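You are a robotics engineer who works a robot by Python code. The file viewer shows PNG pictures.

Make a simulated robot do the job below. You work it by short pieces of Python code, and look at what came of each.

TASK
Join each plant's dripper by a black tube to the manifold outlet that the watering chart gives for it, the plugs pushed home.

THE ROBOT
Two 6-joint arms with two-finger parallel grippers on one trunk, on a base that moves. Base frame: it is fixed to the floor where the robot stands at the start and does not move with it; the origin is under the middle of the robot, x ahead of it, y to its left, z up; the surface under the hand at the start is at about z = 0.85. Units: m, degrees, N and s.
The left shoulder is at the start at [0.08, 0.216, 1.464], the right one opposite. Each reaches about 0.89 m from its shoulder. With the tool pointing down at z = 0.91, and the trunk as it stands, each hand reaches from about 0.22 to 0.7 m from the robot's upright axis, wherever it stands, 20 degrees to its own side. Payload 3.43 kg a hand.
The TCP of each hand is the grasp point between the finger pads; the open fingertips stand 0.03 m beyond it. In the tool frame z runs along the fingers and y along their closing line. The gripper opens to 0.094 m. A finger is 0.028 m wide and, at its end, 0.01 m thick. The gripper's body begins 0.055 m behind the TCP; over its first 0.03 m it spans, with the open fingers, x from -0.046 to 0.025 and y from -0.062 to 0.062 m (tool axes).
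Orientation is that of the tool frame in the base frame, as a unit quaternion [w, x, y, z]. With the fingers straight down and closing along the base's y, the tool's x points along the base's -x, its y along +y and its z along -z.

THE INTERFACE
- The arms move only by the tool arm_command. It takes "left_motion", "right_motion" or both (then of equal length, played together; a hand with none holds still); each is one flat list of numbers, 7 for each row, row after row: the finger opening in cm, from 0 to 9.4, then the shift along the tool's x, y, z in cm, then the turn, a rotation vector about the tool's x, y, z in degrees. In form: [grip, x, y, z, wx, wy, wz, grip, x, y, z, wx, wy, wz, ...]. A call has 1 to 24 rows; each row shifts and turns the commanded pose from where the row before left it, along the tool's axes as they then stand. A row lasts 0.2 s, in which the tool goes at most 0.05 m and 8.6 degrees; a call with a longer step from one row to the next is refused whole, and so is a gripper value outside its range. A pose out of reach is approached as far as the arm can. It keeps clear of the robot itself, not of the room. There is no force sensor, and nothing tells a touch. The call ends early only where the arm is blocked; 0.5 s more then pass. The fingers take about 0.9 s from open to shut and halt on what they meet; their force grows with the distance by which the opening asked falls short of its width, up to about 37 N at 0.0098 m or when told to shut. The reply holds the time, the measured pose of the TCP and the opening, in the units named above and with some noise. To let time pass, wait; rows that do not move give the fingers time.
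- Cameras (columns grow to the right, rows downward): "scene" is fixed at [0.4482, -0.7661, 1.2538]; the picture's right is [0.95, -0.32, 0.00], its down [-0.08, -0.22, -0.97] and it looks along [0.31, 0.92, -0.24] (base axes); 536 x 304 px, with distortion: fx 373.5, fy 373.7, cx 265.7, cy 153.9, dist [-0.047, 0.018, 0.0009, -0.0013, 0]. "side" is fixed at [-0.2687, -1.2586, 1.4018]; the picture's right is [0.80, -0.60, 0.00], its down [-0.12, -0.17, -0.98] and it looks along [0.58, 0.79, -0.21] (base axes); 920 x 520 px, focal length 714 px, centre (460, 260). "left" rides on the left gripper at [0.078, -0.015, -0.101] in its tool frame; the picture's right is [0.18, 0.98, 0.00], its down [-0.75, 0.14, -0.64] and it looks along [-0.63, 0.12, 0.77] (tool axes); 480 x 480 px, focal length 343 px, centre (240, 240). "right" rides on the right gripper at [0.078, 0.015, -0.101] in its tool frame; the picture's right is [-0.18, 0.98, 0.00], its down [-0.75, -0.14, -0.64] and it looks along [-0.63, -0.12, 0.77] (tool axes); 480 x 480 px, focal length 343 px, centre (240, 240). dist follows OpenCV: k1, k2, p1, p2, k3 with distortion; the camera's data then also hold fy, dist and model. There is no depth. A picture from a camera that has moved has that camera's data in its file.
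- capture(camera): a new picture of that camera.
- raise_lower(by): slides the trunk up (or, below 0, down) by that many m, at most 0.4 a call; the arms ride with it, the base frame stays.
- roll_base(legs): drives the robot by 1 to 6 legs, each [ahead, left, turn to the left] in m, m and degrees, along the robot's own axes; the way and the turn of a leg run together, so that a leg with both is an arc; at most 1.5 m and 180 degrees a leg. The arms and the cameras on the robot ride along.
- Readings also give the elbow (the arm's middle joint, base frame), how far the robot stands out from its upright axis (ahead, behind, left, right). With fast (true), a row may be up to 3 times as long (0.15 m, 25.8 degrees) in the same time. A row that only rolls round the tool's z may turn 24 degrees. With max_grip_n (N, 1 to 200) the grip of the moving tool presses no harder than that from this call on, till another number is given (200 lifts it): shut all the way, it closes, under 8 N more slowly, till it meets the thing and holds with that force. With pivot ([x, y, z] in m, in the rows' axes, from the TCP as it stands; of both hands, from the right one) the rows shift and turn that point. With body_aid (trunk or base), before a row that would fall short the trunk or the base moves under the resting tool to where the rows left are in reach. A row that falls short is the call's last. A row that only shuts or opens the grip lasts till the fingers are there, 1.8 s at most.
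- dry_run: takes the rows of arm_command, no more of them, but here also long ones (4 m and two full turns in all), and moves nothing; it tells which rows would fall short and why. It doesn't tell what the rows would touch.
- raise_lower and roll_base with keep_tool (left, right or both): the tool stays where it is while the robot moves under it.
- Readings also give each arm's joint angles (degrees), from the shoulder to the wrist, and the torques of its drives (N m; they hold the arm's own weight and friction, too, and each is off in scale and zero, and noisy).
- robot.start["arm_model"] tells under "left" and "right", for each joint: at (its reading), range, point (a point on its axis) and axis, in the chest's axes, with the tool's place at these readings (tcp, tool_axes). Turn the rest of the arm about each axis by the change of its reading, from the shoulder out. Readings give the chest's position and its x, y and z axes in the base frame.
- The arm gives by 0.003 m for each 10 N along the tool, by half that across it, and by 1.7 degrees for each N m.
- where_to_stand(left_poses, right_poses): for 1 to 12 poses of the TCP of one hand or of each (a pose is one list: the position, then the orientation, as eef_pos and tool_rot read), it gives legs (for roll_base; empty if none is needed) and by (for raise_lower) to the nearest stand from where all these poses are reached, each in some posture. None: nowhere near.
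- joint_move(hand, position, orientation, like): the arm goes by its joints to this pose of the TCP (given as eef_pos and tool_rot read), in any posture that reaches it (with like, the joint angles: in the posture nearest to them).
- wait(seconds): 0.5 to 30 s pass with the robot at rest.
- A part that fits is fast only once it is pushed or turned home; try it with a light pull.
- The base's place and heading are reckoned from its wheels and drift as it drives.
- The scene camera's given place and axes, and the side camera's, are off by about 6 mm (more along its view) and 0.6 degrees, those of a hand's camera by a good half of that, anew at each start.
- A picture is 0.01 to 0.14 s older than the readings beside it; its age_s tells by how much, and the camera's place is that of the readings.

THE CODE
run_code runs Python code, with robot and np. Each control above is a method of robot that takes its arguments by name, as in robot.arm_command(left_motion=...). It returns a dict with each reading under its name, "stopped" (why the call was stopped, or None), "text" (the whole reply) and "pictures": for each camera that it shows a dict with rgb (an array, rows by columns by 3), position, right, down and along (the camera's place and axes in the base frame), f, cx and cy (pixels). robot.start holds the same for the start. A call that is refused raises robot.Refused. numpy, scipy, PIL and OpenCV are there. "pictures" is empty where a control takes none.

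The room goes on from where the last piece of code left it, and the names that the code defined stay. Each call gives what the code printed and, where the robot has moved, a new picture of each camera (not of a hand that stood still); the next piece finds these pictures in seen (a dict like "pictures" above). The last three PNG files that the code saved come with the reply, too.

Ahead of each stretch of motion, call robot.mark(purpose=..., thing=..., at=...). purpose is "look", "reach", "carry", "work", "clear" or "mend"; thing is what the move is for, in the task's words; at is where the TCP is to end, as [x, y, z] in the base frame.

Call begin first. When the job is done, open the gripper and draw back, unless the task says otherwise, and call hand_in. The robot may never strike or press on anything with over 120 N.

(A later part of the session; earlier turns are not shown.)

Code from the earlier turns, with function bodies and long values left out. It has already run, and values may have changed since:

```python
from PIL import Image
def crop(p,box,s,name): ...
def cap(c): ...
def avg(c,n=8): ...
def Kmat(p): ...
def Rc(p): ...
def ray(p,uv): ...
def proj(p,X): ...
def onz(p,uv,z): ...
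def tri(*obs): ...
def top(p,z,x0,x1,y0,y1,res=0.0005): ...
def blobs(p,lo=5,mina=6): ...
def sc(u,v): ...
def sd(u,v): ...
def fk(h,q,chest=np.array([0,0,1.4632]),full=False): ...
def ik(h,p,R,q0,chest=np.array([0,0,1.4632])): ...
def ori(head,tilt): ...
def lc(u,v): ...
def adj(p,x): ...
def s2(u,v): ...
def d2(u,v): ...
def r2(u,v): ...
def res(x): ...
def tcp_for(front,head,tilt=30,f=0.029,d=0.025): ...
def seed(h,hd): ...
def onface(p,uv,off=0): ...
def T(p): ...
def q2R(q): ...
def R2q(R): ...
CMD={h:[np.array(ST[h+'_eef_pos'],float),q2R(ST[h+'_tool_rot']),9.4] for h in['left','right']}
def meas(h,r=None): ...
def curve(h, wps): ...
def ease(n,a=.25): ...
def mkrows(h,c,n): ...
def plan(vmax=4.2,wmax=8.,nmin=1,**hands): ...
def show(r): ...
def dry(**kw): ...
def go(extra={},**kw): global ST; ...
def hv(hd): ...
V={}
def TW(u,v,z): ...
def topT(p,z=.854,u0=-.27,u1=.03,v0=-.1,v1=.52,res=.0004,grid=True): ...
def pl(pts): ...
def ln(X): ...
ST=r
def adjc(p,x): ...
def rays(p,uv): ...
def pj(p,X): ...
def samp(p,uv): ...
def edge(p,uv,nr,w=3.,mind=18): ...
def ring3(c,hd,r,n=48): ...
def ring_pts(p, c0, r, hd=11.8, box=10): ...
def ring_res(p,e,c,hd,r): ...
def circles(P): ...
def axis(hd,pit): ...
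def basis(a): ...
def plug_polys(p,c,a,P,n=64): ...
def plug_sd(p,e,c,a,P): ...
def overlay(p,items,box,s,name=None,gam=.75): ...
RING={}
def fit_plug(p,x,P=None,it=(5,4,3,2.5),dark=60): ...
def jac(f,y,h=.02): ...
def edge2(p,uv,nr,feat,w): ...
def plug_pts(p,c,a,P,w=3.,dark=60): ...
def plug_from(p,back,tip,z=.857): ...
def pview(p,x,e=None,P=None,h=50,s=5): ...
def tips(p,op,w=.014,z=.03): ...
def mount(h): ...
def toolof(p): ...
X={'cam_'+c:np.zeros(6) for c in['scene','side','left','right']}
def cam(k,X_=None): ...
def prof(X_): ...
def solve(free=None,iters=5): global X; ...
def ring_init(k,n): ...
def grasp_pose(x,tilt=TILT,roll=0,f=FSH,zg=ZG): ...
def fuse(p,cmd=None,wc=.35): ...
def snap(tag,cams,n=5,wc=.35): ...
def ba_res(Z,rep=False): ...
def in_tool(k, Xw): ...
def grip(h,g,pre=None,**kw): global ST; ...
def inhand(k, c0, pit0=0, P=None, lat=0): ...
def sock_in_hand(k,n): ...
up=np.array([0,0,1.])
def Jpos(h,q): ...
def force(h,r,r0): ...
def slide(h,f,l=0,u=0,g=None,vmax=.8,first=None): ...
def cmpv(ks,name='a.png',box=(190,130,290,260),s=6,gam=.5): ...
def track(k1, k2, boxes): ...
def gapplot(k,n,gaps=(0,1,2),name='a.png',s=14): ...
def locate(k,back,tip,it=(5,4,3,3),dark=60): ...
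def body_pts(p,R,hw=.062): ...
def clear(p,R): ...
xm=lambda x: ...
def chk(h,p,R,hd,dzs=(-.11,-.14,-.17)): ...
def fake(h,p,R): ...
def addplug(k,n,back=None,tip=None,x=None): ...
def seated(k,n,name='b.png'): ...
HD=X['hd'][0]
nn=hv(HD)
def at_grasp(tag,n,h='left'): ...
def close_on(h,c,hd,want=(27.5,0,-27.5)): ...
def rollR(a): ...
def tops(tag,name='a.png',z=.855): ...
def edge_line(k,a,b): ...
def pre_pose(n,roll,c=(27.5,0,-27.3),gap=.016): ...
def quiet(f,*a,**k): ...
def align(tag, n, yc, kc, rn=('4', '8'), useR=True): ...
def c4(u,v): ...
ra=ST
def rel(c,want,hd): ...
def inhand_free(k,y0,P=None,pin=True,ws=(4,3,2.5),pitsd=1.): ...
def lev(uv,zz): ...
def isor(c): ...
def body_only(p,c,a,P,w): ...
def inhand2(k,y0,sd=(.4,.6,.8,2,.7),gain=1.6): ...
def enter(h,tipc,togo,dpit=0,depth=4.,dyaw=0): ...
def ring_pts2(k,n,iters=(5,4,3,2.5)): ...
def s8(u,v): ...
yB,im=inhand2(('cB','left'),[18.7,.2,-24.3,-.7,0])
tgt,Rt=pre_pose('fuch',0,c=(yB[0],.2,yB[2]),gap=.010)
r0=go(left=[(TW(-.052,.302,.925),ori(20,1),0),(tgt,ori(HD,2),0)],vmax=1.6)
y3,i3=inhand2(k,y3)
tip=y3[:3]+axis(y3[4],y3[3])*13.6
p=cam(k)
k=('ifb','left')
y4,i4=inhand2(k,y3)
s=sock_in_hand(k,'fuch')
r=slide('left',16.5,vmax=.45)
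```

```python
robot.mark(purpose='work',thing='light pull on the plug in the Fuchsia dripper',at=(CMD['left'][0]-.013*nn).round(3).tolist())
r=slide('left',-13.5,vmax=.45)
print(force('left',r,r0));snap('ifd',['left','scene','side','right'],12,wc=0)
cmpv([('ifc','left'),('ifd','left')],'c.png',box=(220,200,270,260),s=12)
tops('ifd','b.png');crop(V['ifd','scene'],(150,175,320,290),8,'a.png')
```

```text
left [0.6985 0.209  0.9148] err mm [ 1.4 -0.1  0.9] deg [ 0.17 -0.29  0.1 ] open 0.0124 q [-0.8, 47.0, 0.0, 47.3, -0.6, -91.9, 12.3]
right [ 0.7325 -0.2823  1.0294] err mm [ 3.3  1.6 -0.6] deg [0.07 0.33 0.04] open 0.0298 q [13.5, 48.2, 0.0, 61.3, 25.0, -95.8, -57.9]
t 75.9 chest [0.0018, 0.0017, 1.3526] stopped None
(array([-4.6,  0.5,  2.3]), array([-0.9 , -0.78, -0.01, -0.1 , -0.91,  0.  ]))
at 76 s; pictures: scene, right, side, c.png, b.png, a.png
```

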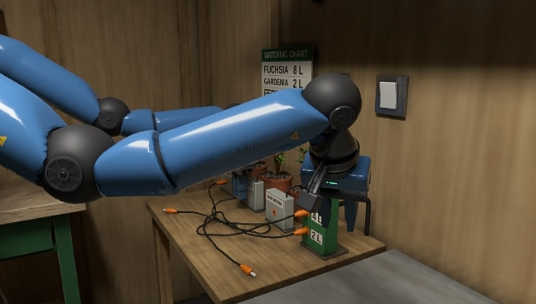

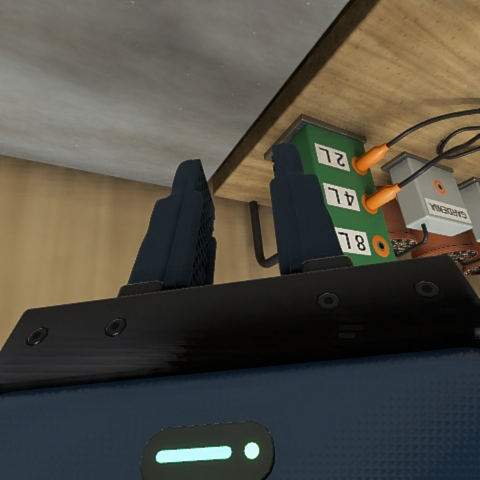

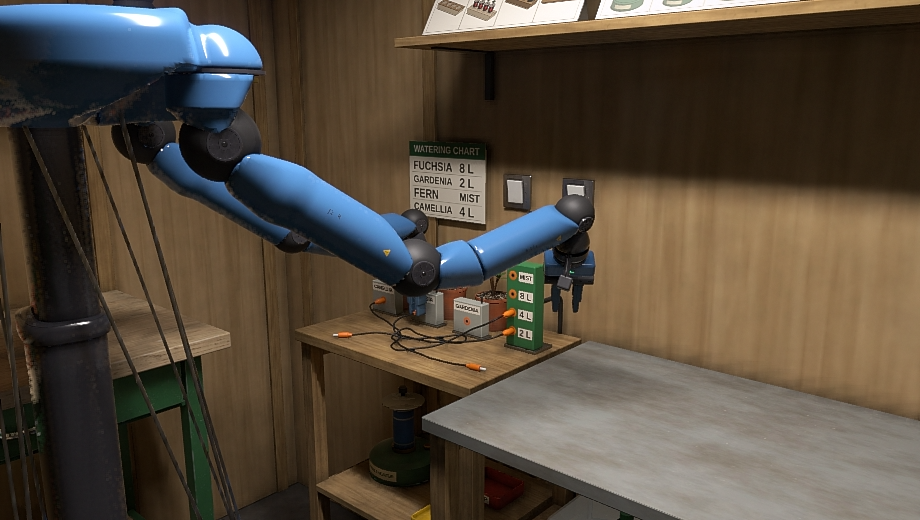

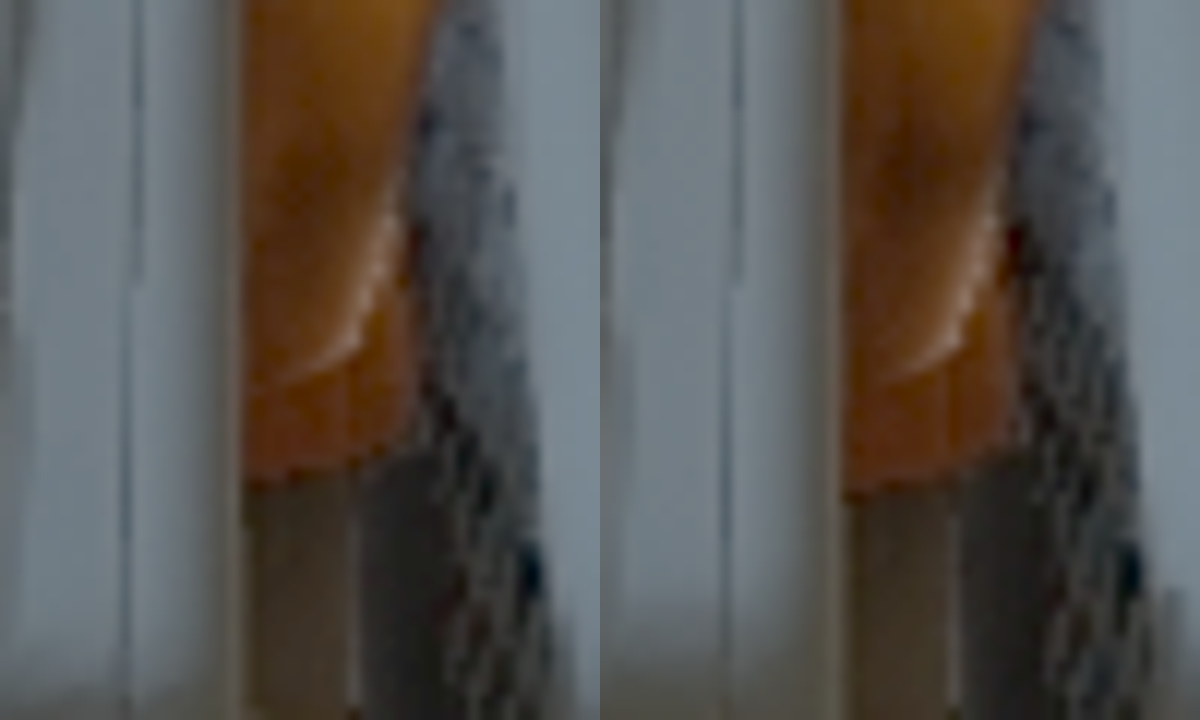

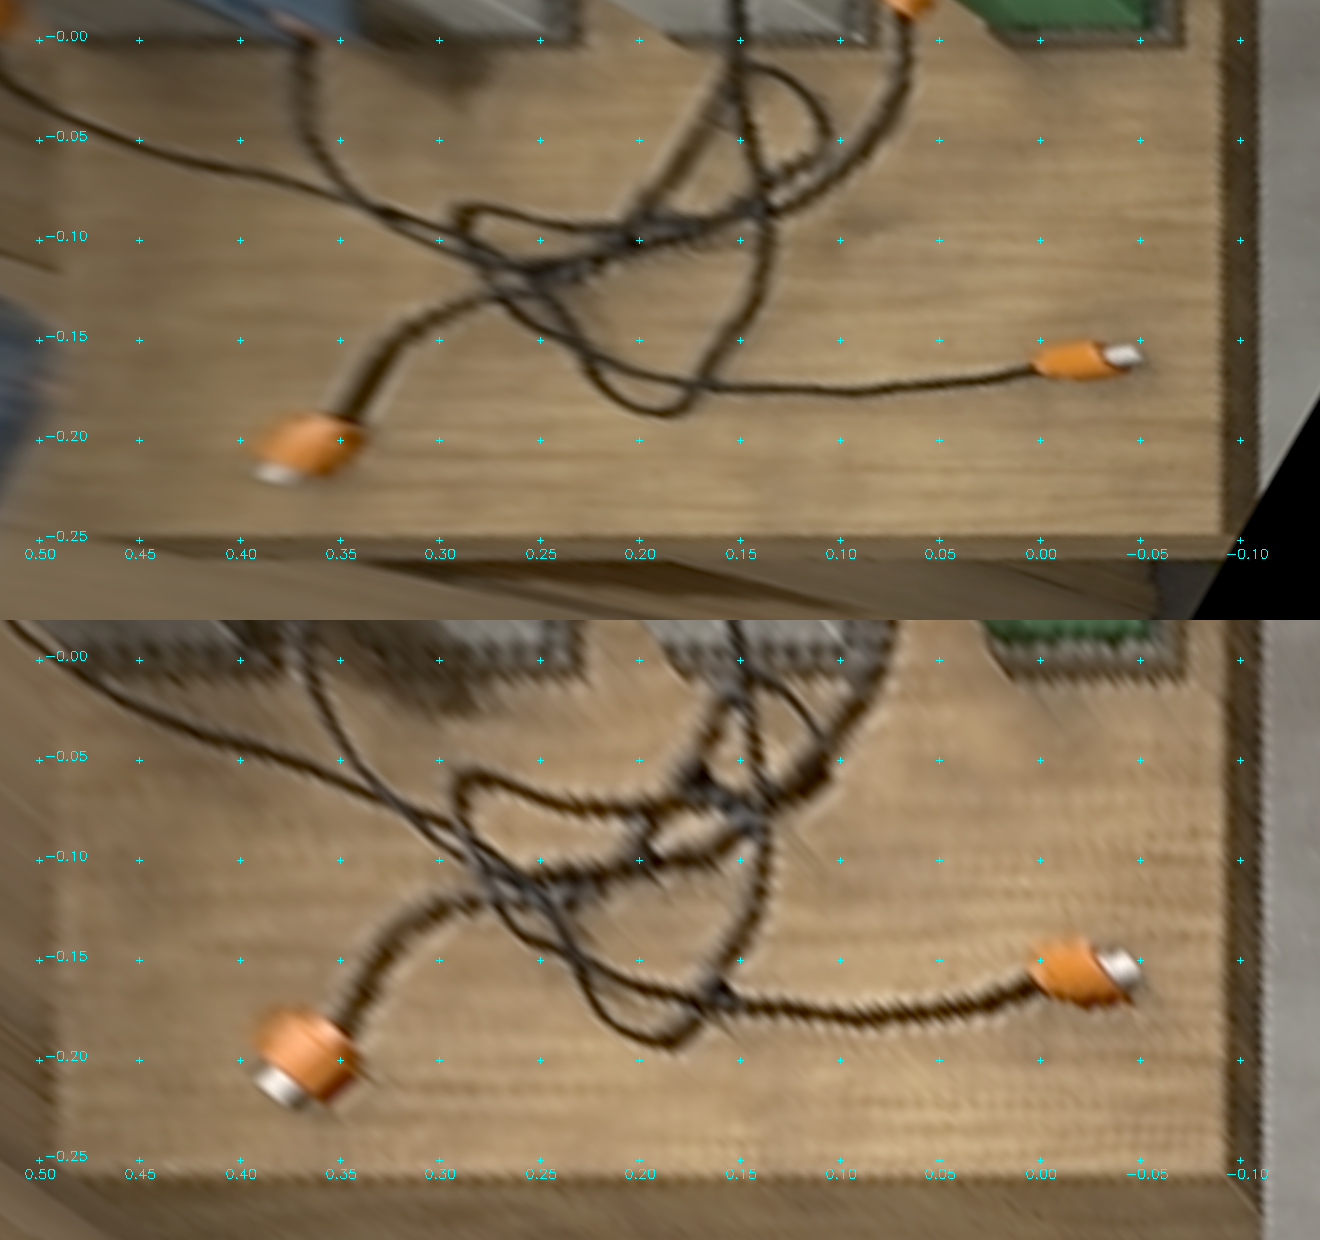

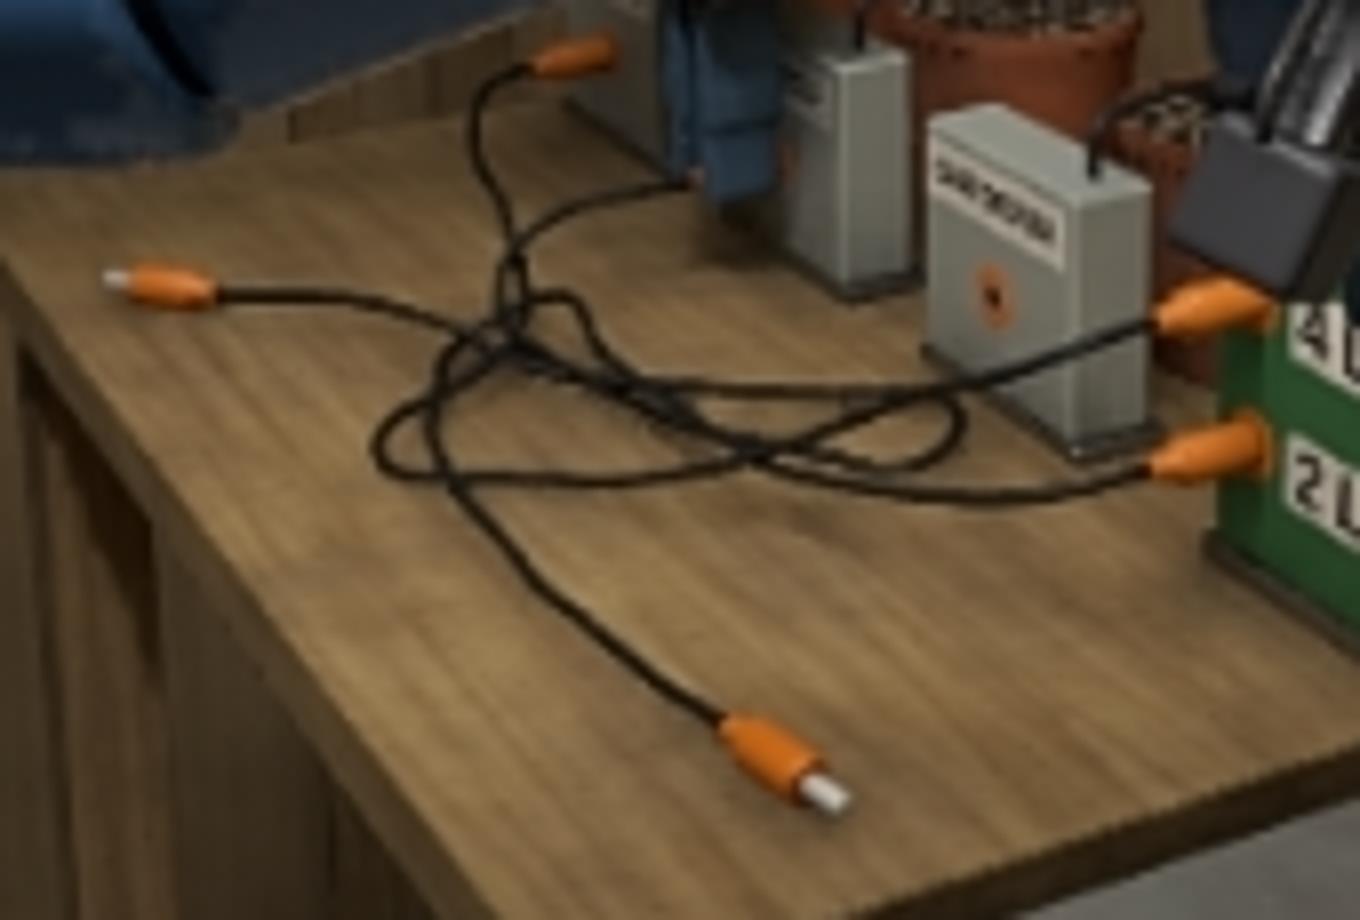

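```python
wp=TW(-.125,.19,.975);Rw=ori(-50,14);print(chk('left',wp,Rw,-50,(-.11,)))
robot.mark(purpose='clear',thing='plug in the Fuchsia dripper',at=(CMD['left'][0]+.03*up).round(3).tolist())
grip('left',2.8)
p0,R0,_=CMD['left']
robot.mark(purpose='reach',thing='other plug of the Gardenia tube',at=wp.round(3).tolist())
go(left=[(p0+.028*up-.010*nn,R0,2.8),(wp,Rw,3.2)])
snap('h7',['left','right','scene','side'],8)
crop((255*(V['h7','left']['rgb']/255.)**.7).astype(np.uint8),(0,0,480,320),3,'a.png')
crop(V['h7','right'],(340,80,480,240),6,'b.png')
```

```text
[(-0.11, np.float64(0.0), [87.0, -107.0, -37.0])]
left [0.6966 0.2085 0.9149] err mm [-0.5 -0.6  1. ] deg [ 0.07 -0.41 -0.02] open 0.0285 q [-0.8, 46.6, 0.0, 48.0, -0.6, -92.3, 12.3]
right [ 0.7303 -0.2833  1.0306] err mm [1.1 0.6 0.6] deg [0.05 0.29 0.18] open 0.0298 q [13.5, 48.2, 0.0, 61.3, 24.9, -95.8, -57.9]
t 76.7 chest [-0.001, -0.0002, 1.3534] stopped None
left [0.618  0.0916 0.9744] err mm [ 0.5  0.3 -0.6] deg [ 0.31 -0.19  0.37] open 0.0322 q [-9.9, 30.2, 0.0, 87.6, 9.1, -106.6, -36.4]
right [ 0.7298 -0.2843  1.0298] err mm [ 0.6 -0.4 -0.2] deg [-0.04  0.28  0.01] open 0.0298 q [13.5, 48.2, 0.0, 61.3, 24.9, -95.8, -57.9]
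t 79.4 chest [-0.0002, 0.0002, 1.3537] stopped None
at 79 s; pictures: scene, left, side, a.png, b.png
```

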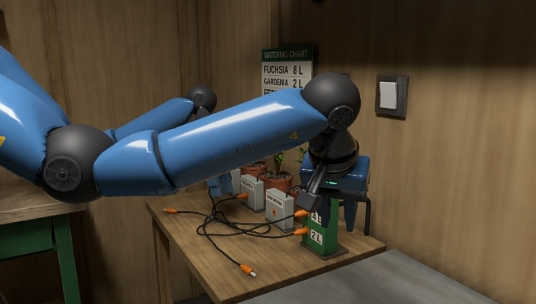

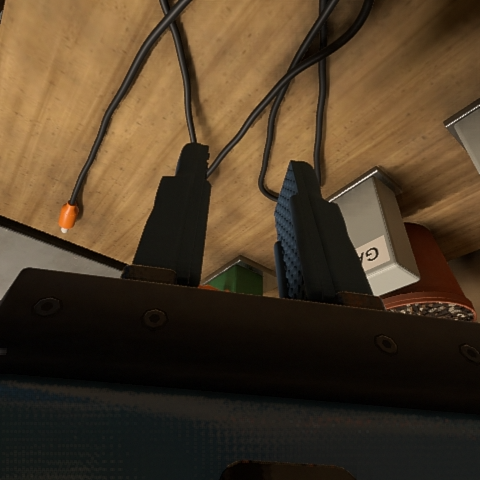

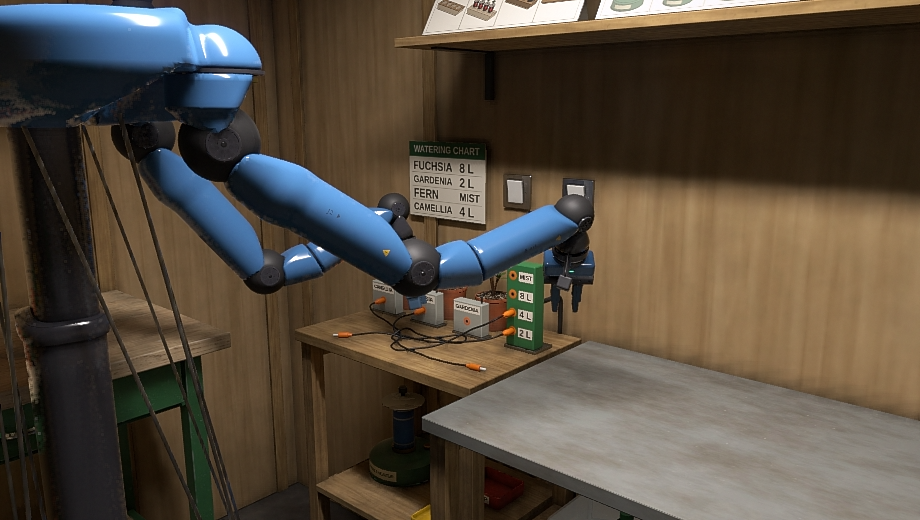

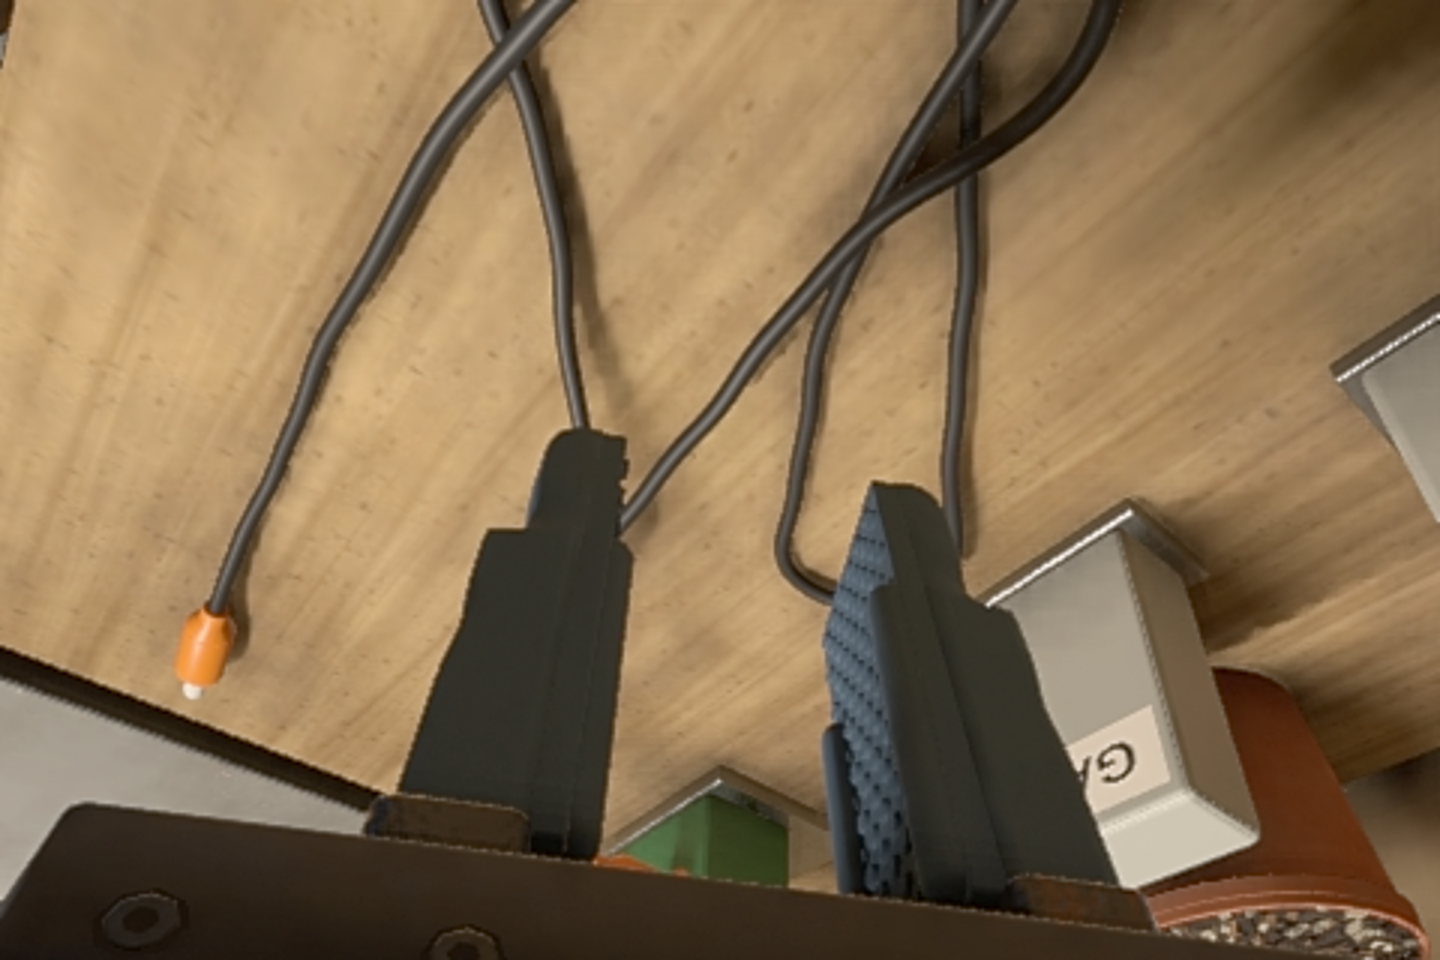

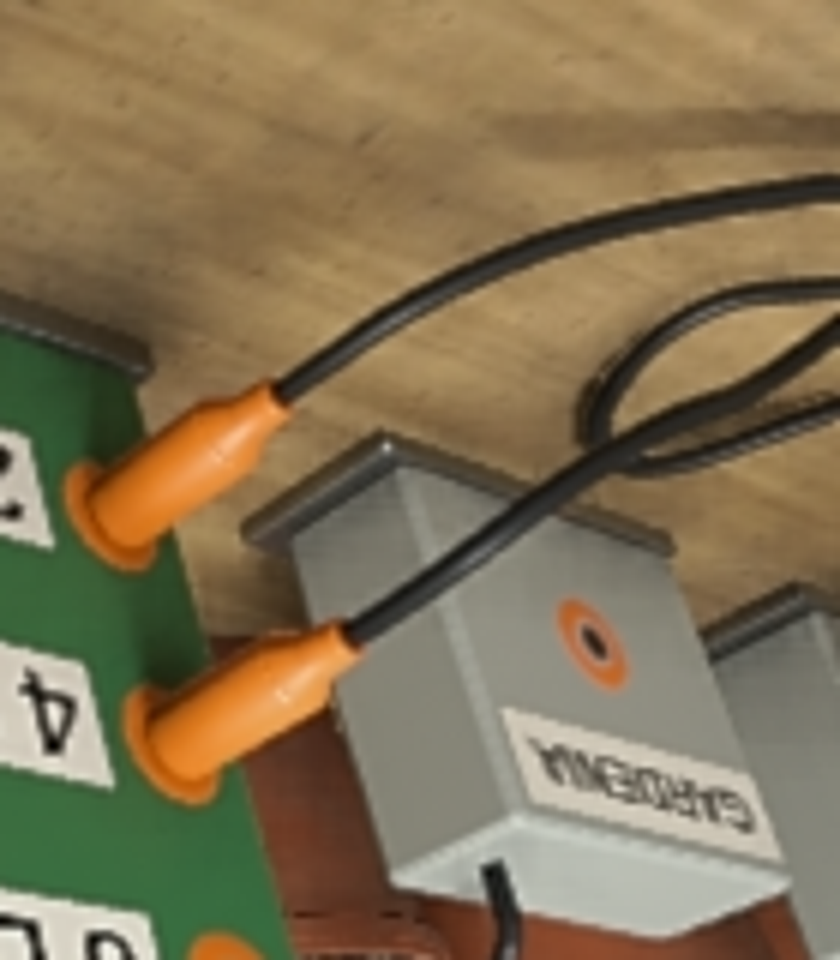

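```python
TILT=22;k=('h7','left')
Image.fromarray(addplug(k,'E2',(216/3,610/3),(192/3,692/3))).save('b.png')
Sx=cam(('h7','scene'));xs=plug_from(Sx,s8(722,718),s8(842,803),.8574);print(xs)
x=X['p_E2'];g,Rg=grasp_pose(x,22,f=.0275,zg=.8848)
robot.mark(purpose='reach',thing='other plug of the Gardenia tube',at=g.round(3).tolist())
go(left=[(g+.035*up-.012*hv(x[3]),Rg,3.2),(g+.015*up,Rg,3.2)])
cE=quiet(at_grasp,'hE','E2');print(cE,X['p_E2'])
```

```text
E2 [  0.6279  -0.1383   0.8573 -70.8143   0.    ] [-0.1605 -0.0371  0.8573] 89
[  0.62855042  -0.13780027   0.8574     -70.05366313   0.        ]
left [ 0.6191 -0.1135  0.9001] err mm [ 0.2 -1.1  0.3] deg [0.24 0.06 0.14] open 0.0322 q [-26.6, 38.5, 0.0, 57.8, 15.0, -80.5, -44.5]
right [ 0.7299 -0.2843  1.0297] err mm [ 0.7 -0.4 -0.3] deg [-0.04  0.28  0.01] open 0.0298 q [13.5, 48.2, 0.0, 61.3, 24.9, -95.8, -57.9]
t 81.5 chest [-0.0002, 0.0002, 1.3537] stopped None
[ 26.2548897   -0.80664228 -42.27898077] [ 627.94202138 -138.18275556  857.42982857  -70.1755289     0.18379373]
at 82 s; pictures: scene, left, side, b.png, a.png
```

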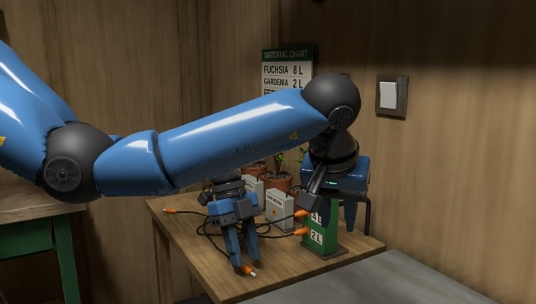

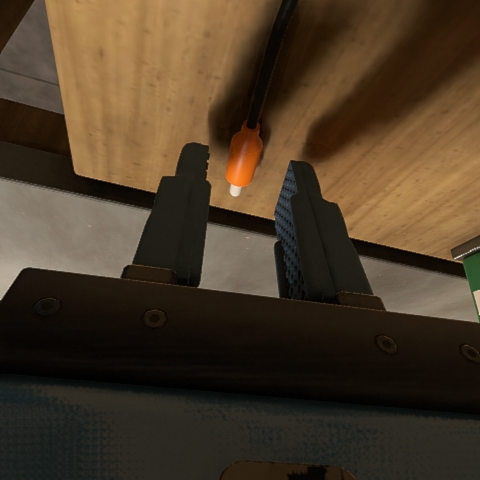

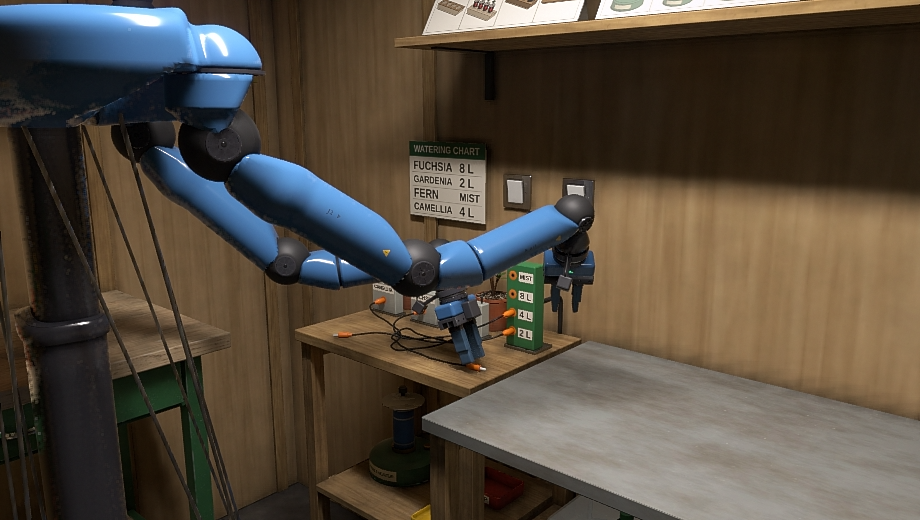

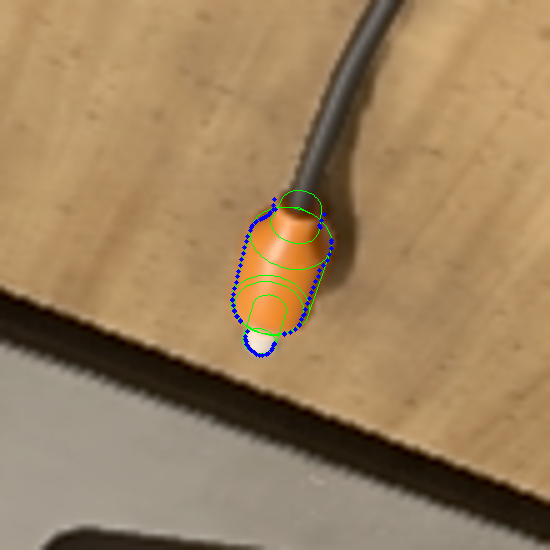

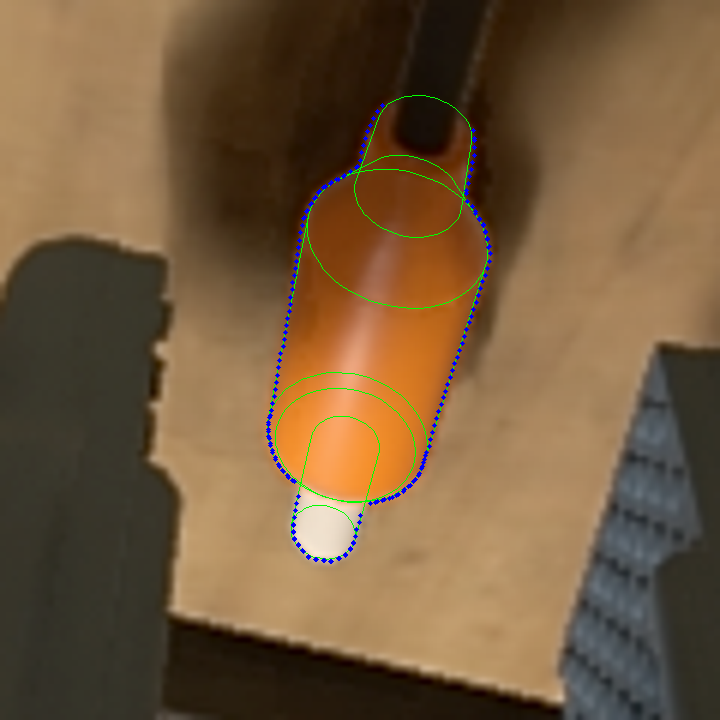

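```python
hd=X['p_E2'][3]
go(left=[(CMD['left'][0]+rel(cE,(27.2,0,-26.9),hd),ori(hd,22),2.4)],vmax=.8)
cE=quiet(at_grasp,'gE','E2');print(cE,force('left',ST,ra))
d=cE-np.array([27.2,0,-26.9])
if abs(d).max()>1: close_on('left',cE,hd,(27.2,0,-26.9));c0=np.array([27.2,0,-26.9])
else: grip('left',0);c0=cE*[1,0,1]
snap('cE',['left'],8,wc=0);yE,im=inhand(('cE','left'),c0,.2);print(yE.round(2));Image.fromarray(im).save('b.png')
```

```text
left [ 0.6198 -0.1119  0.884 ] err mm [ 2.  -0.2 -0.4] deg [0.23 0.01 0.09] open 0.0246 q [-26.6, 38.4, 0.0, 55.1, 15.0, -77.8, -44.8]
right [ 0.7298 -0.2845  1.0299] err mm [ 0.6 -0.6 -0.1] deg [ 0.01  0.18 -0.  ] open 0.0298 q [13.5, 48.2, 0.0, 61.3, 24.9, -95.8, -57.9]
t 82.5 chest [-0.0003, 0.0, 1.3537] stopped None
[ 26.5932868   -1.45585591 -26.49590139] (array([ 0.5, -0.8,  2.1]), array([-0.06,  2.79,  0.15,  0.2 ,  0.25,  0.02]))
pre [-1.57533663  0.07701836  0.40409861]
left [ 0.6174 -0.1118  0.8855] err mm [ 1.2 -0.1  0.7] deg [0.23 0.01 0.09] open 0.0126 q [-26.7, 38.0, 0.0, 55.9, 15.0, -78.1, -44.6]
right [ 0.7298 -0.2844  1.0298] err mm [ 0.6 -0.5 -0.2] deg [-0.04  0.28  0.01] open 0.0298 q [13.5, 48.2, 0.0, 61.3, 25.0, -95.8, -57.9]
t 83.4 chest [-0.0003, 0.0001, 1.3537] stopped None
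[ 27.08  -0.06 -26.81   2.51  -0.04]
at 83 s; pictures: scene, left, side, a.png, b.png
```

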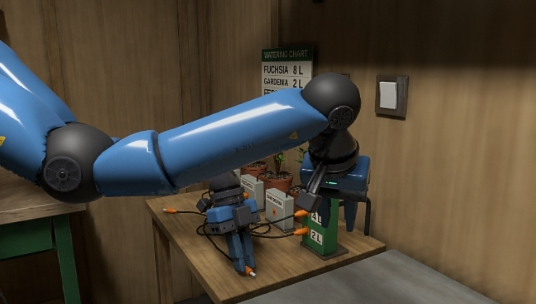

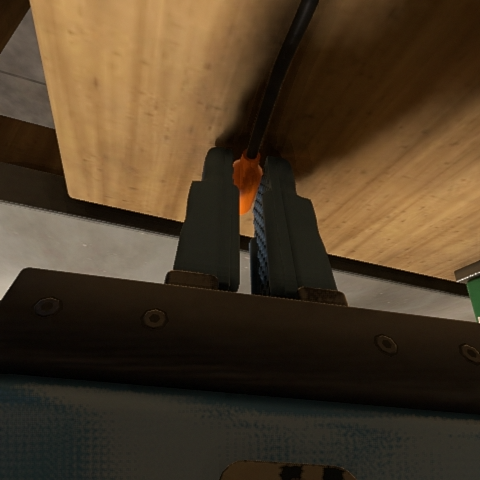

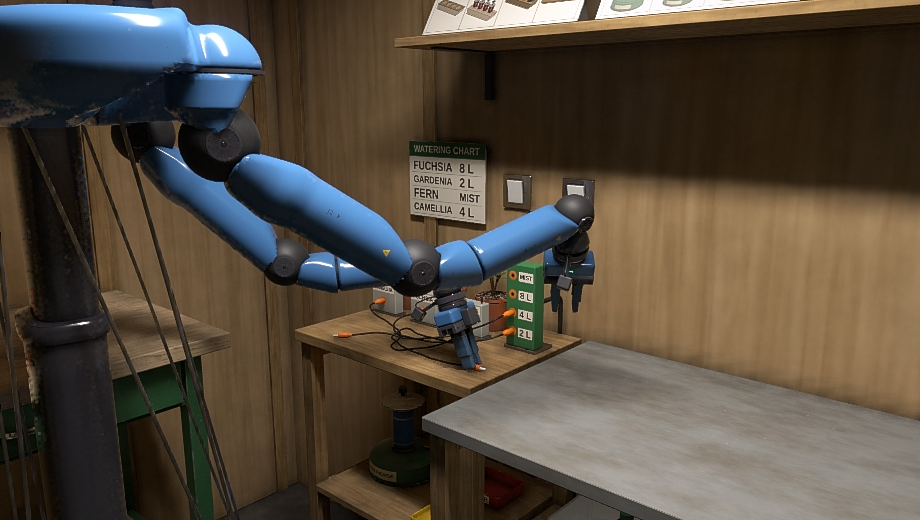

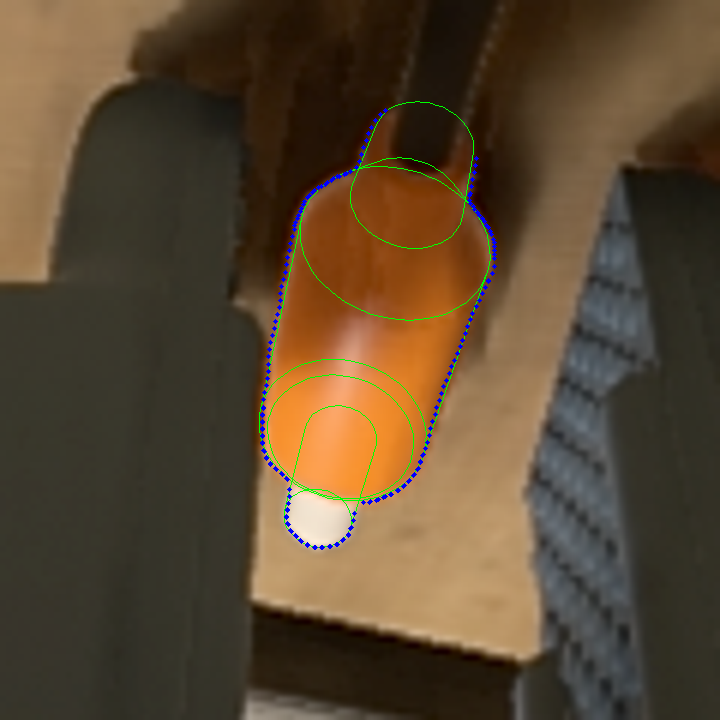

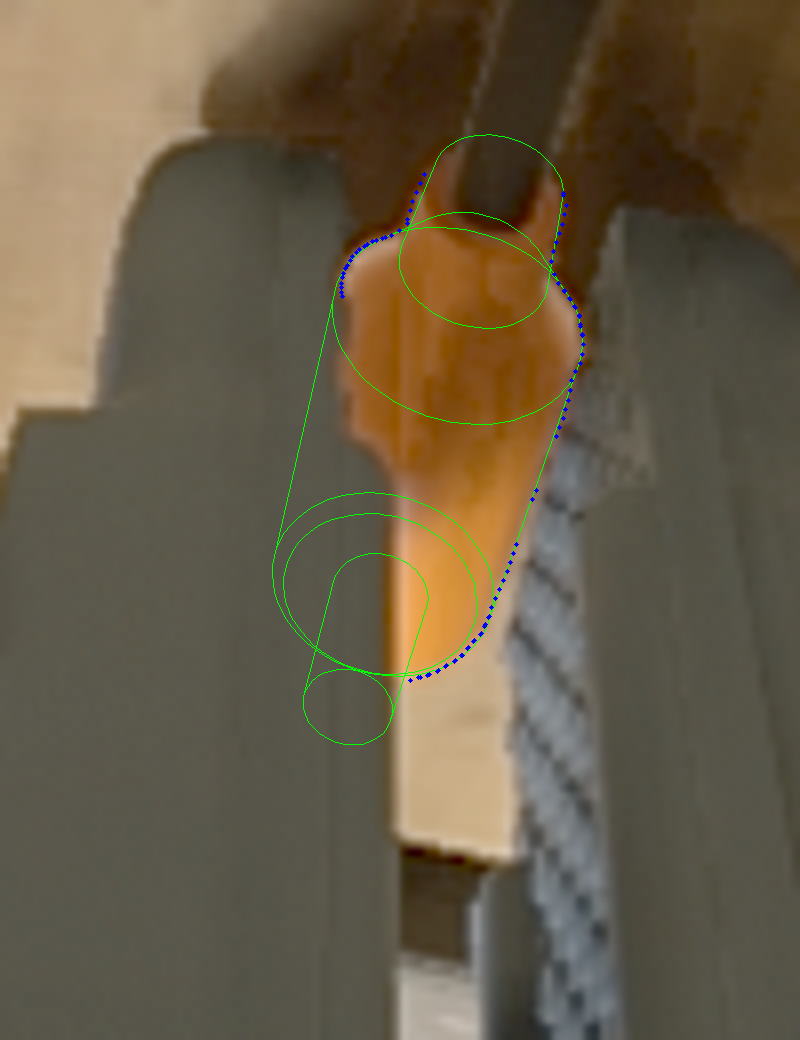

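```python
tgt,Rt=pre_pose('gard',0,c=(27.1,0,-26.7),gap=.011)
robot.mark(purpose='carry',thing='Gardenia tube plug to the Gardenia dripper',at=tgt.round(3).tolist())
go(left=[(TW(-.163,.0,.92),ori(-58,22),0),(TW(-.145,.05,.965),ori(-25,22),0),(TW(-.10,.11,.965),ori(0,22),0)],vmax=2.2)
snap('m5',['left','scene','side'],6)
tops('m5','b.png');crop(V['m5','scene'],(150,175,320,290),8,'c.png')
```

```text
left [0.6576 0.0168 0.9664] err mm [-0.3 -1.1  1.4] deg [-0.25  0.1   0.07] open 0.0126 q [-21.6, 33.5, 0.0, 78.6, -7.8, -91.5, 20.2]
right [ 0.7298 -0.2844  1.0298] err mm [ 0.6 -0.5 -0.2] deg [-0.04  0.28  0.01] open 0.0298 q [13.5, 48.2, 0.0, 61.3, 25.0, -95.8, -57.9]
t 86.3 chest [-0.0002, 0.0001, 1.3537] stopped None
at 87 s; pictures: scene, left, side, b.png, c.png
```

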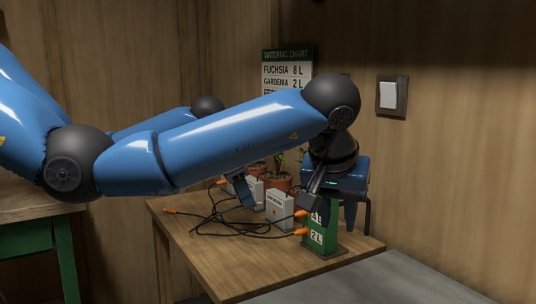

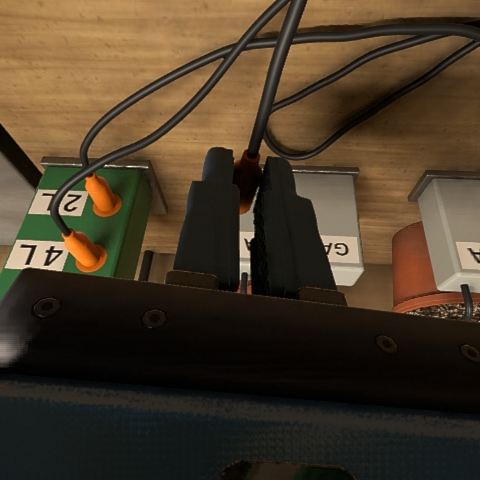

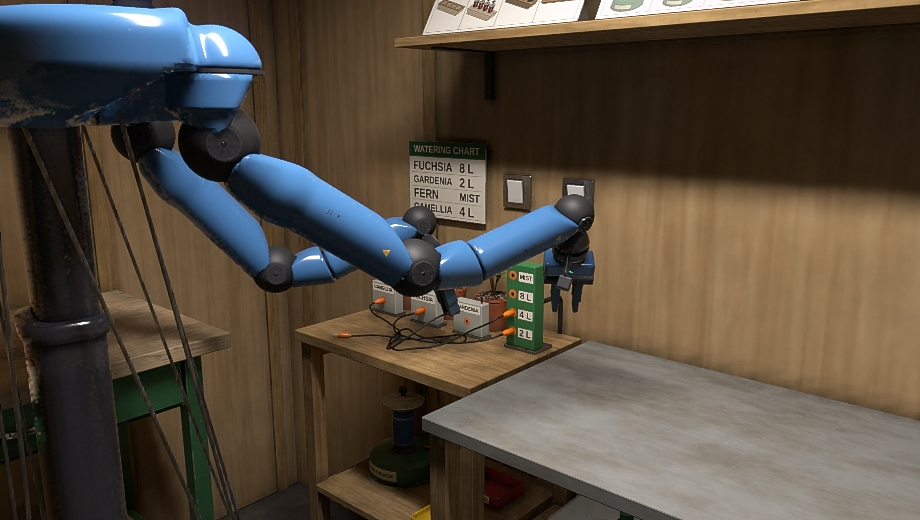

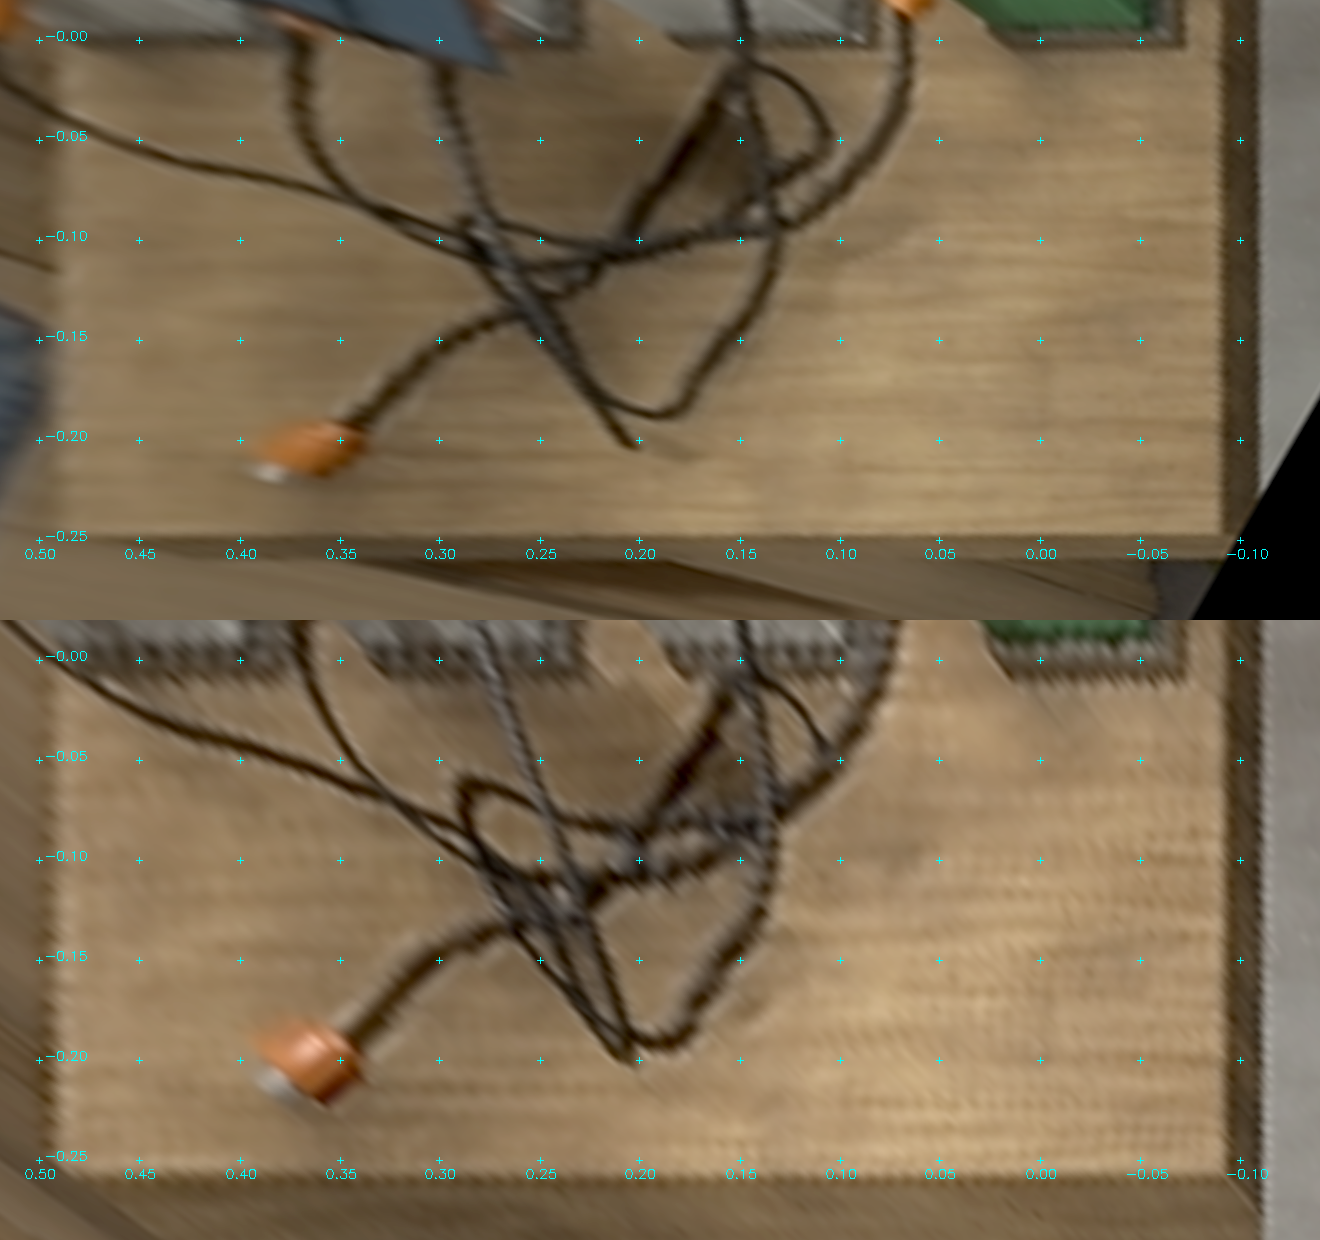

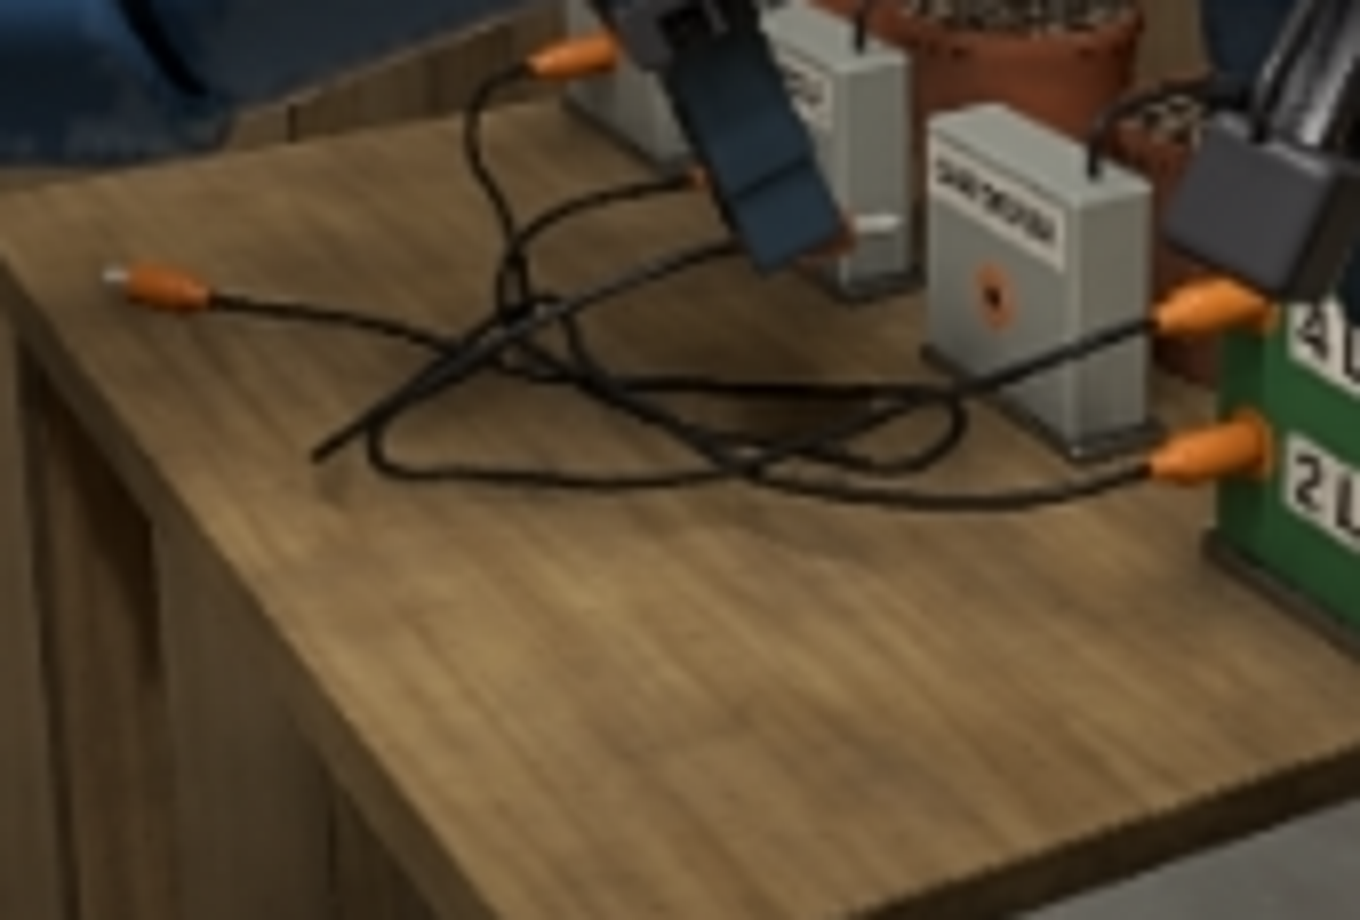

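```python
r0=go(left=[(TW(-.062,.134,.94),ori(9,22),0),(tgt,Rt,0)],vmax=1.8)
snap('e1',['left','right'],6)
print(force('left',r0,ra))
Image.fromarray(np.hstack([V['e1','left']['rgb'],V['e1','right']['rgb']])).save('b.png')
y2,im=inhand2(('e1','left'),yE);print(y2.round(2));Image.fromarray(np.array(im)).save('c.png')
```

```text
left [0.7008 0.0551 0.9157] err mm [ 0.9 -0.6 -0.8] deg [ 0.21 -0.12  0.12] open 0.0126 q [-18.0, 38.1, 0.0, 61.1, -11.1, -80.1, 29.7]
right [ 0.7298 -0.2844  1.0297] err mm [ 0.6 -0.5 -0.3] deg [-0.04  0.28  0.01] open 0.0298 q [13.5, 48.2, 0.0, 61.3, 24.9, -95.8, -57.9]
t 88.2 chest [-0.0003, 0.0001, 1.3537] stopped None
(array([ 2.3, -0.7,  2. ]), array([-0.12,  3.58,  0.11, -0.3 ,  0.52, -0.04]))
[ 26.71  -0.3  -26.82   4.19  -1.11]
at 88 s; pictures: scene, left, side, b.png, c.png
```

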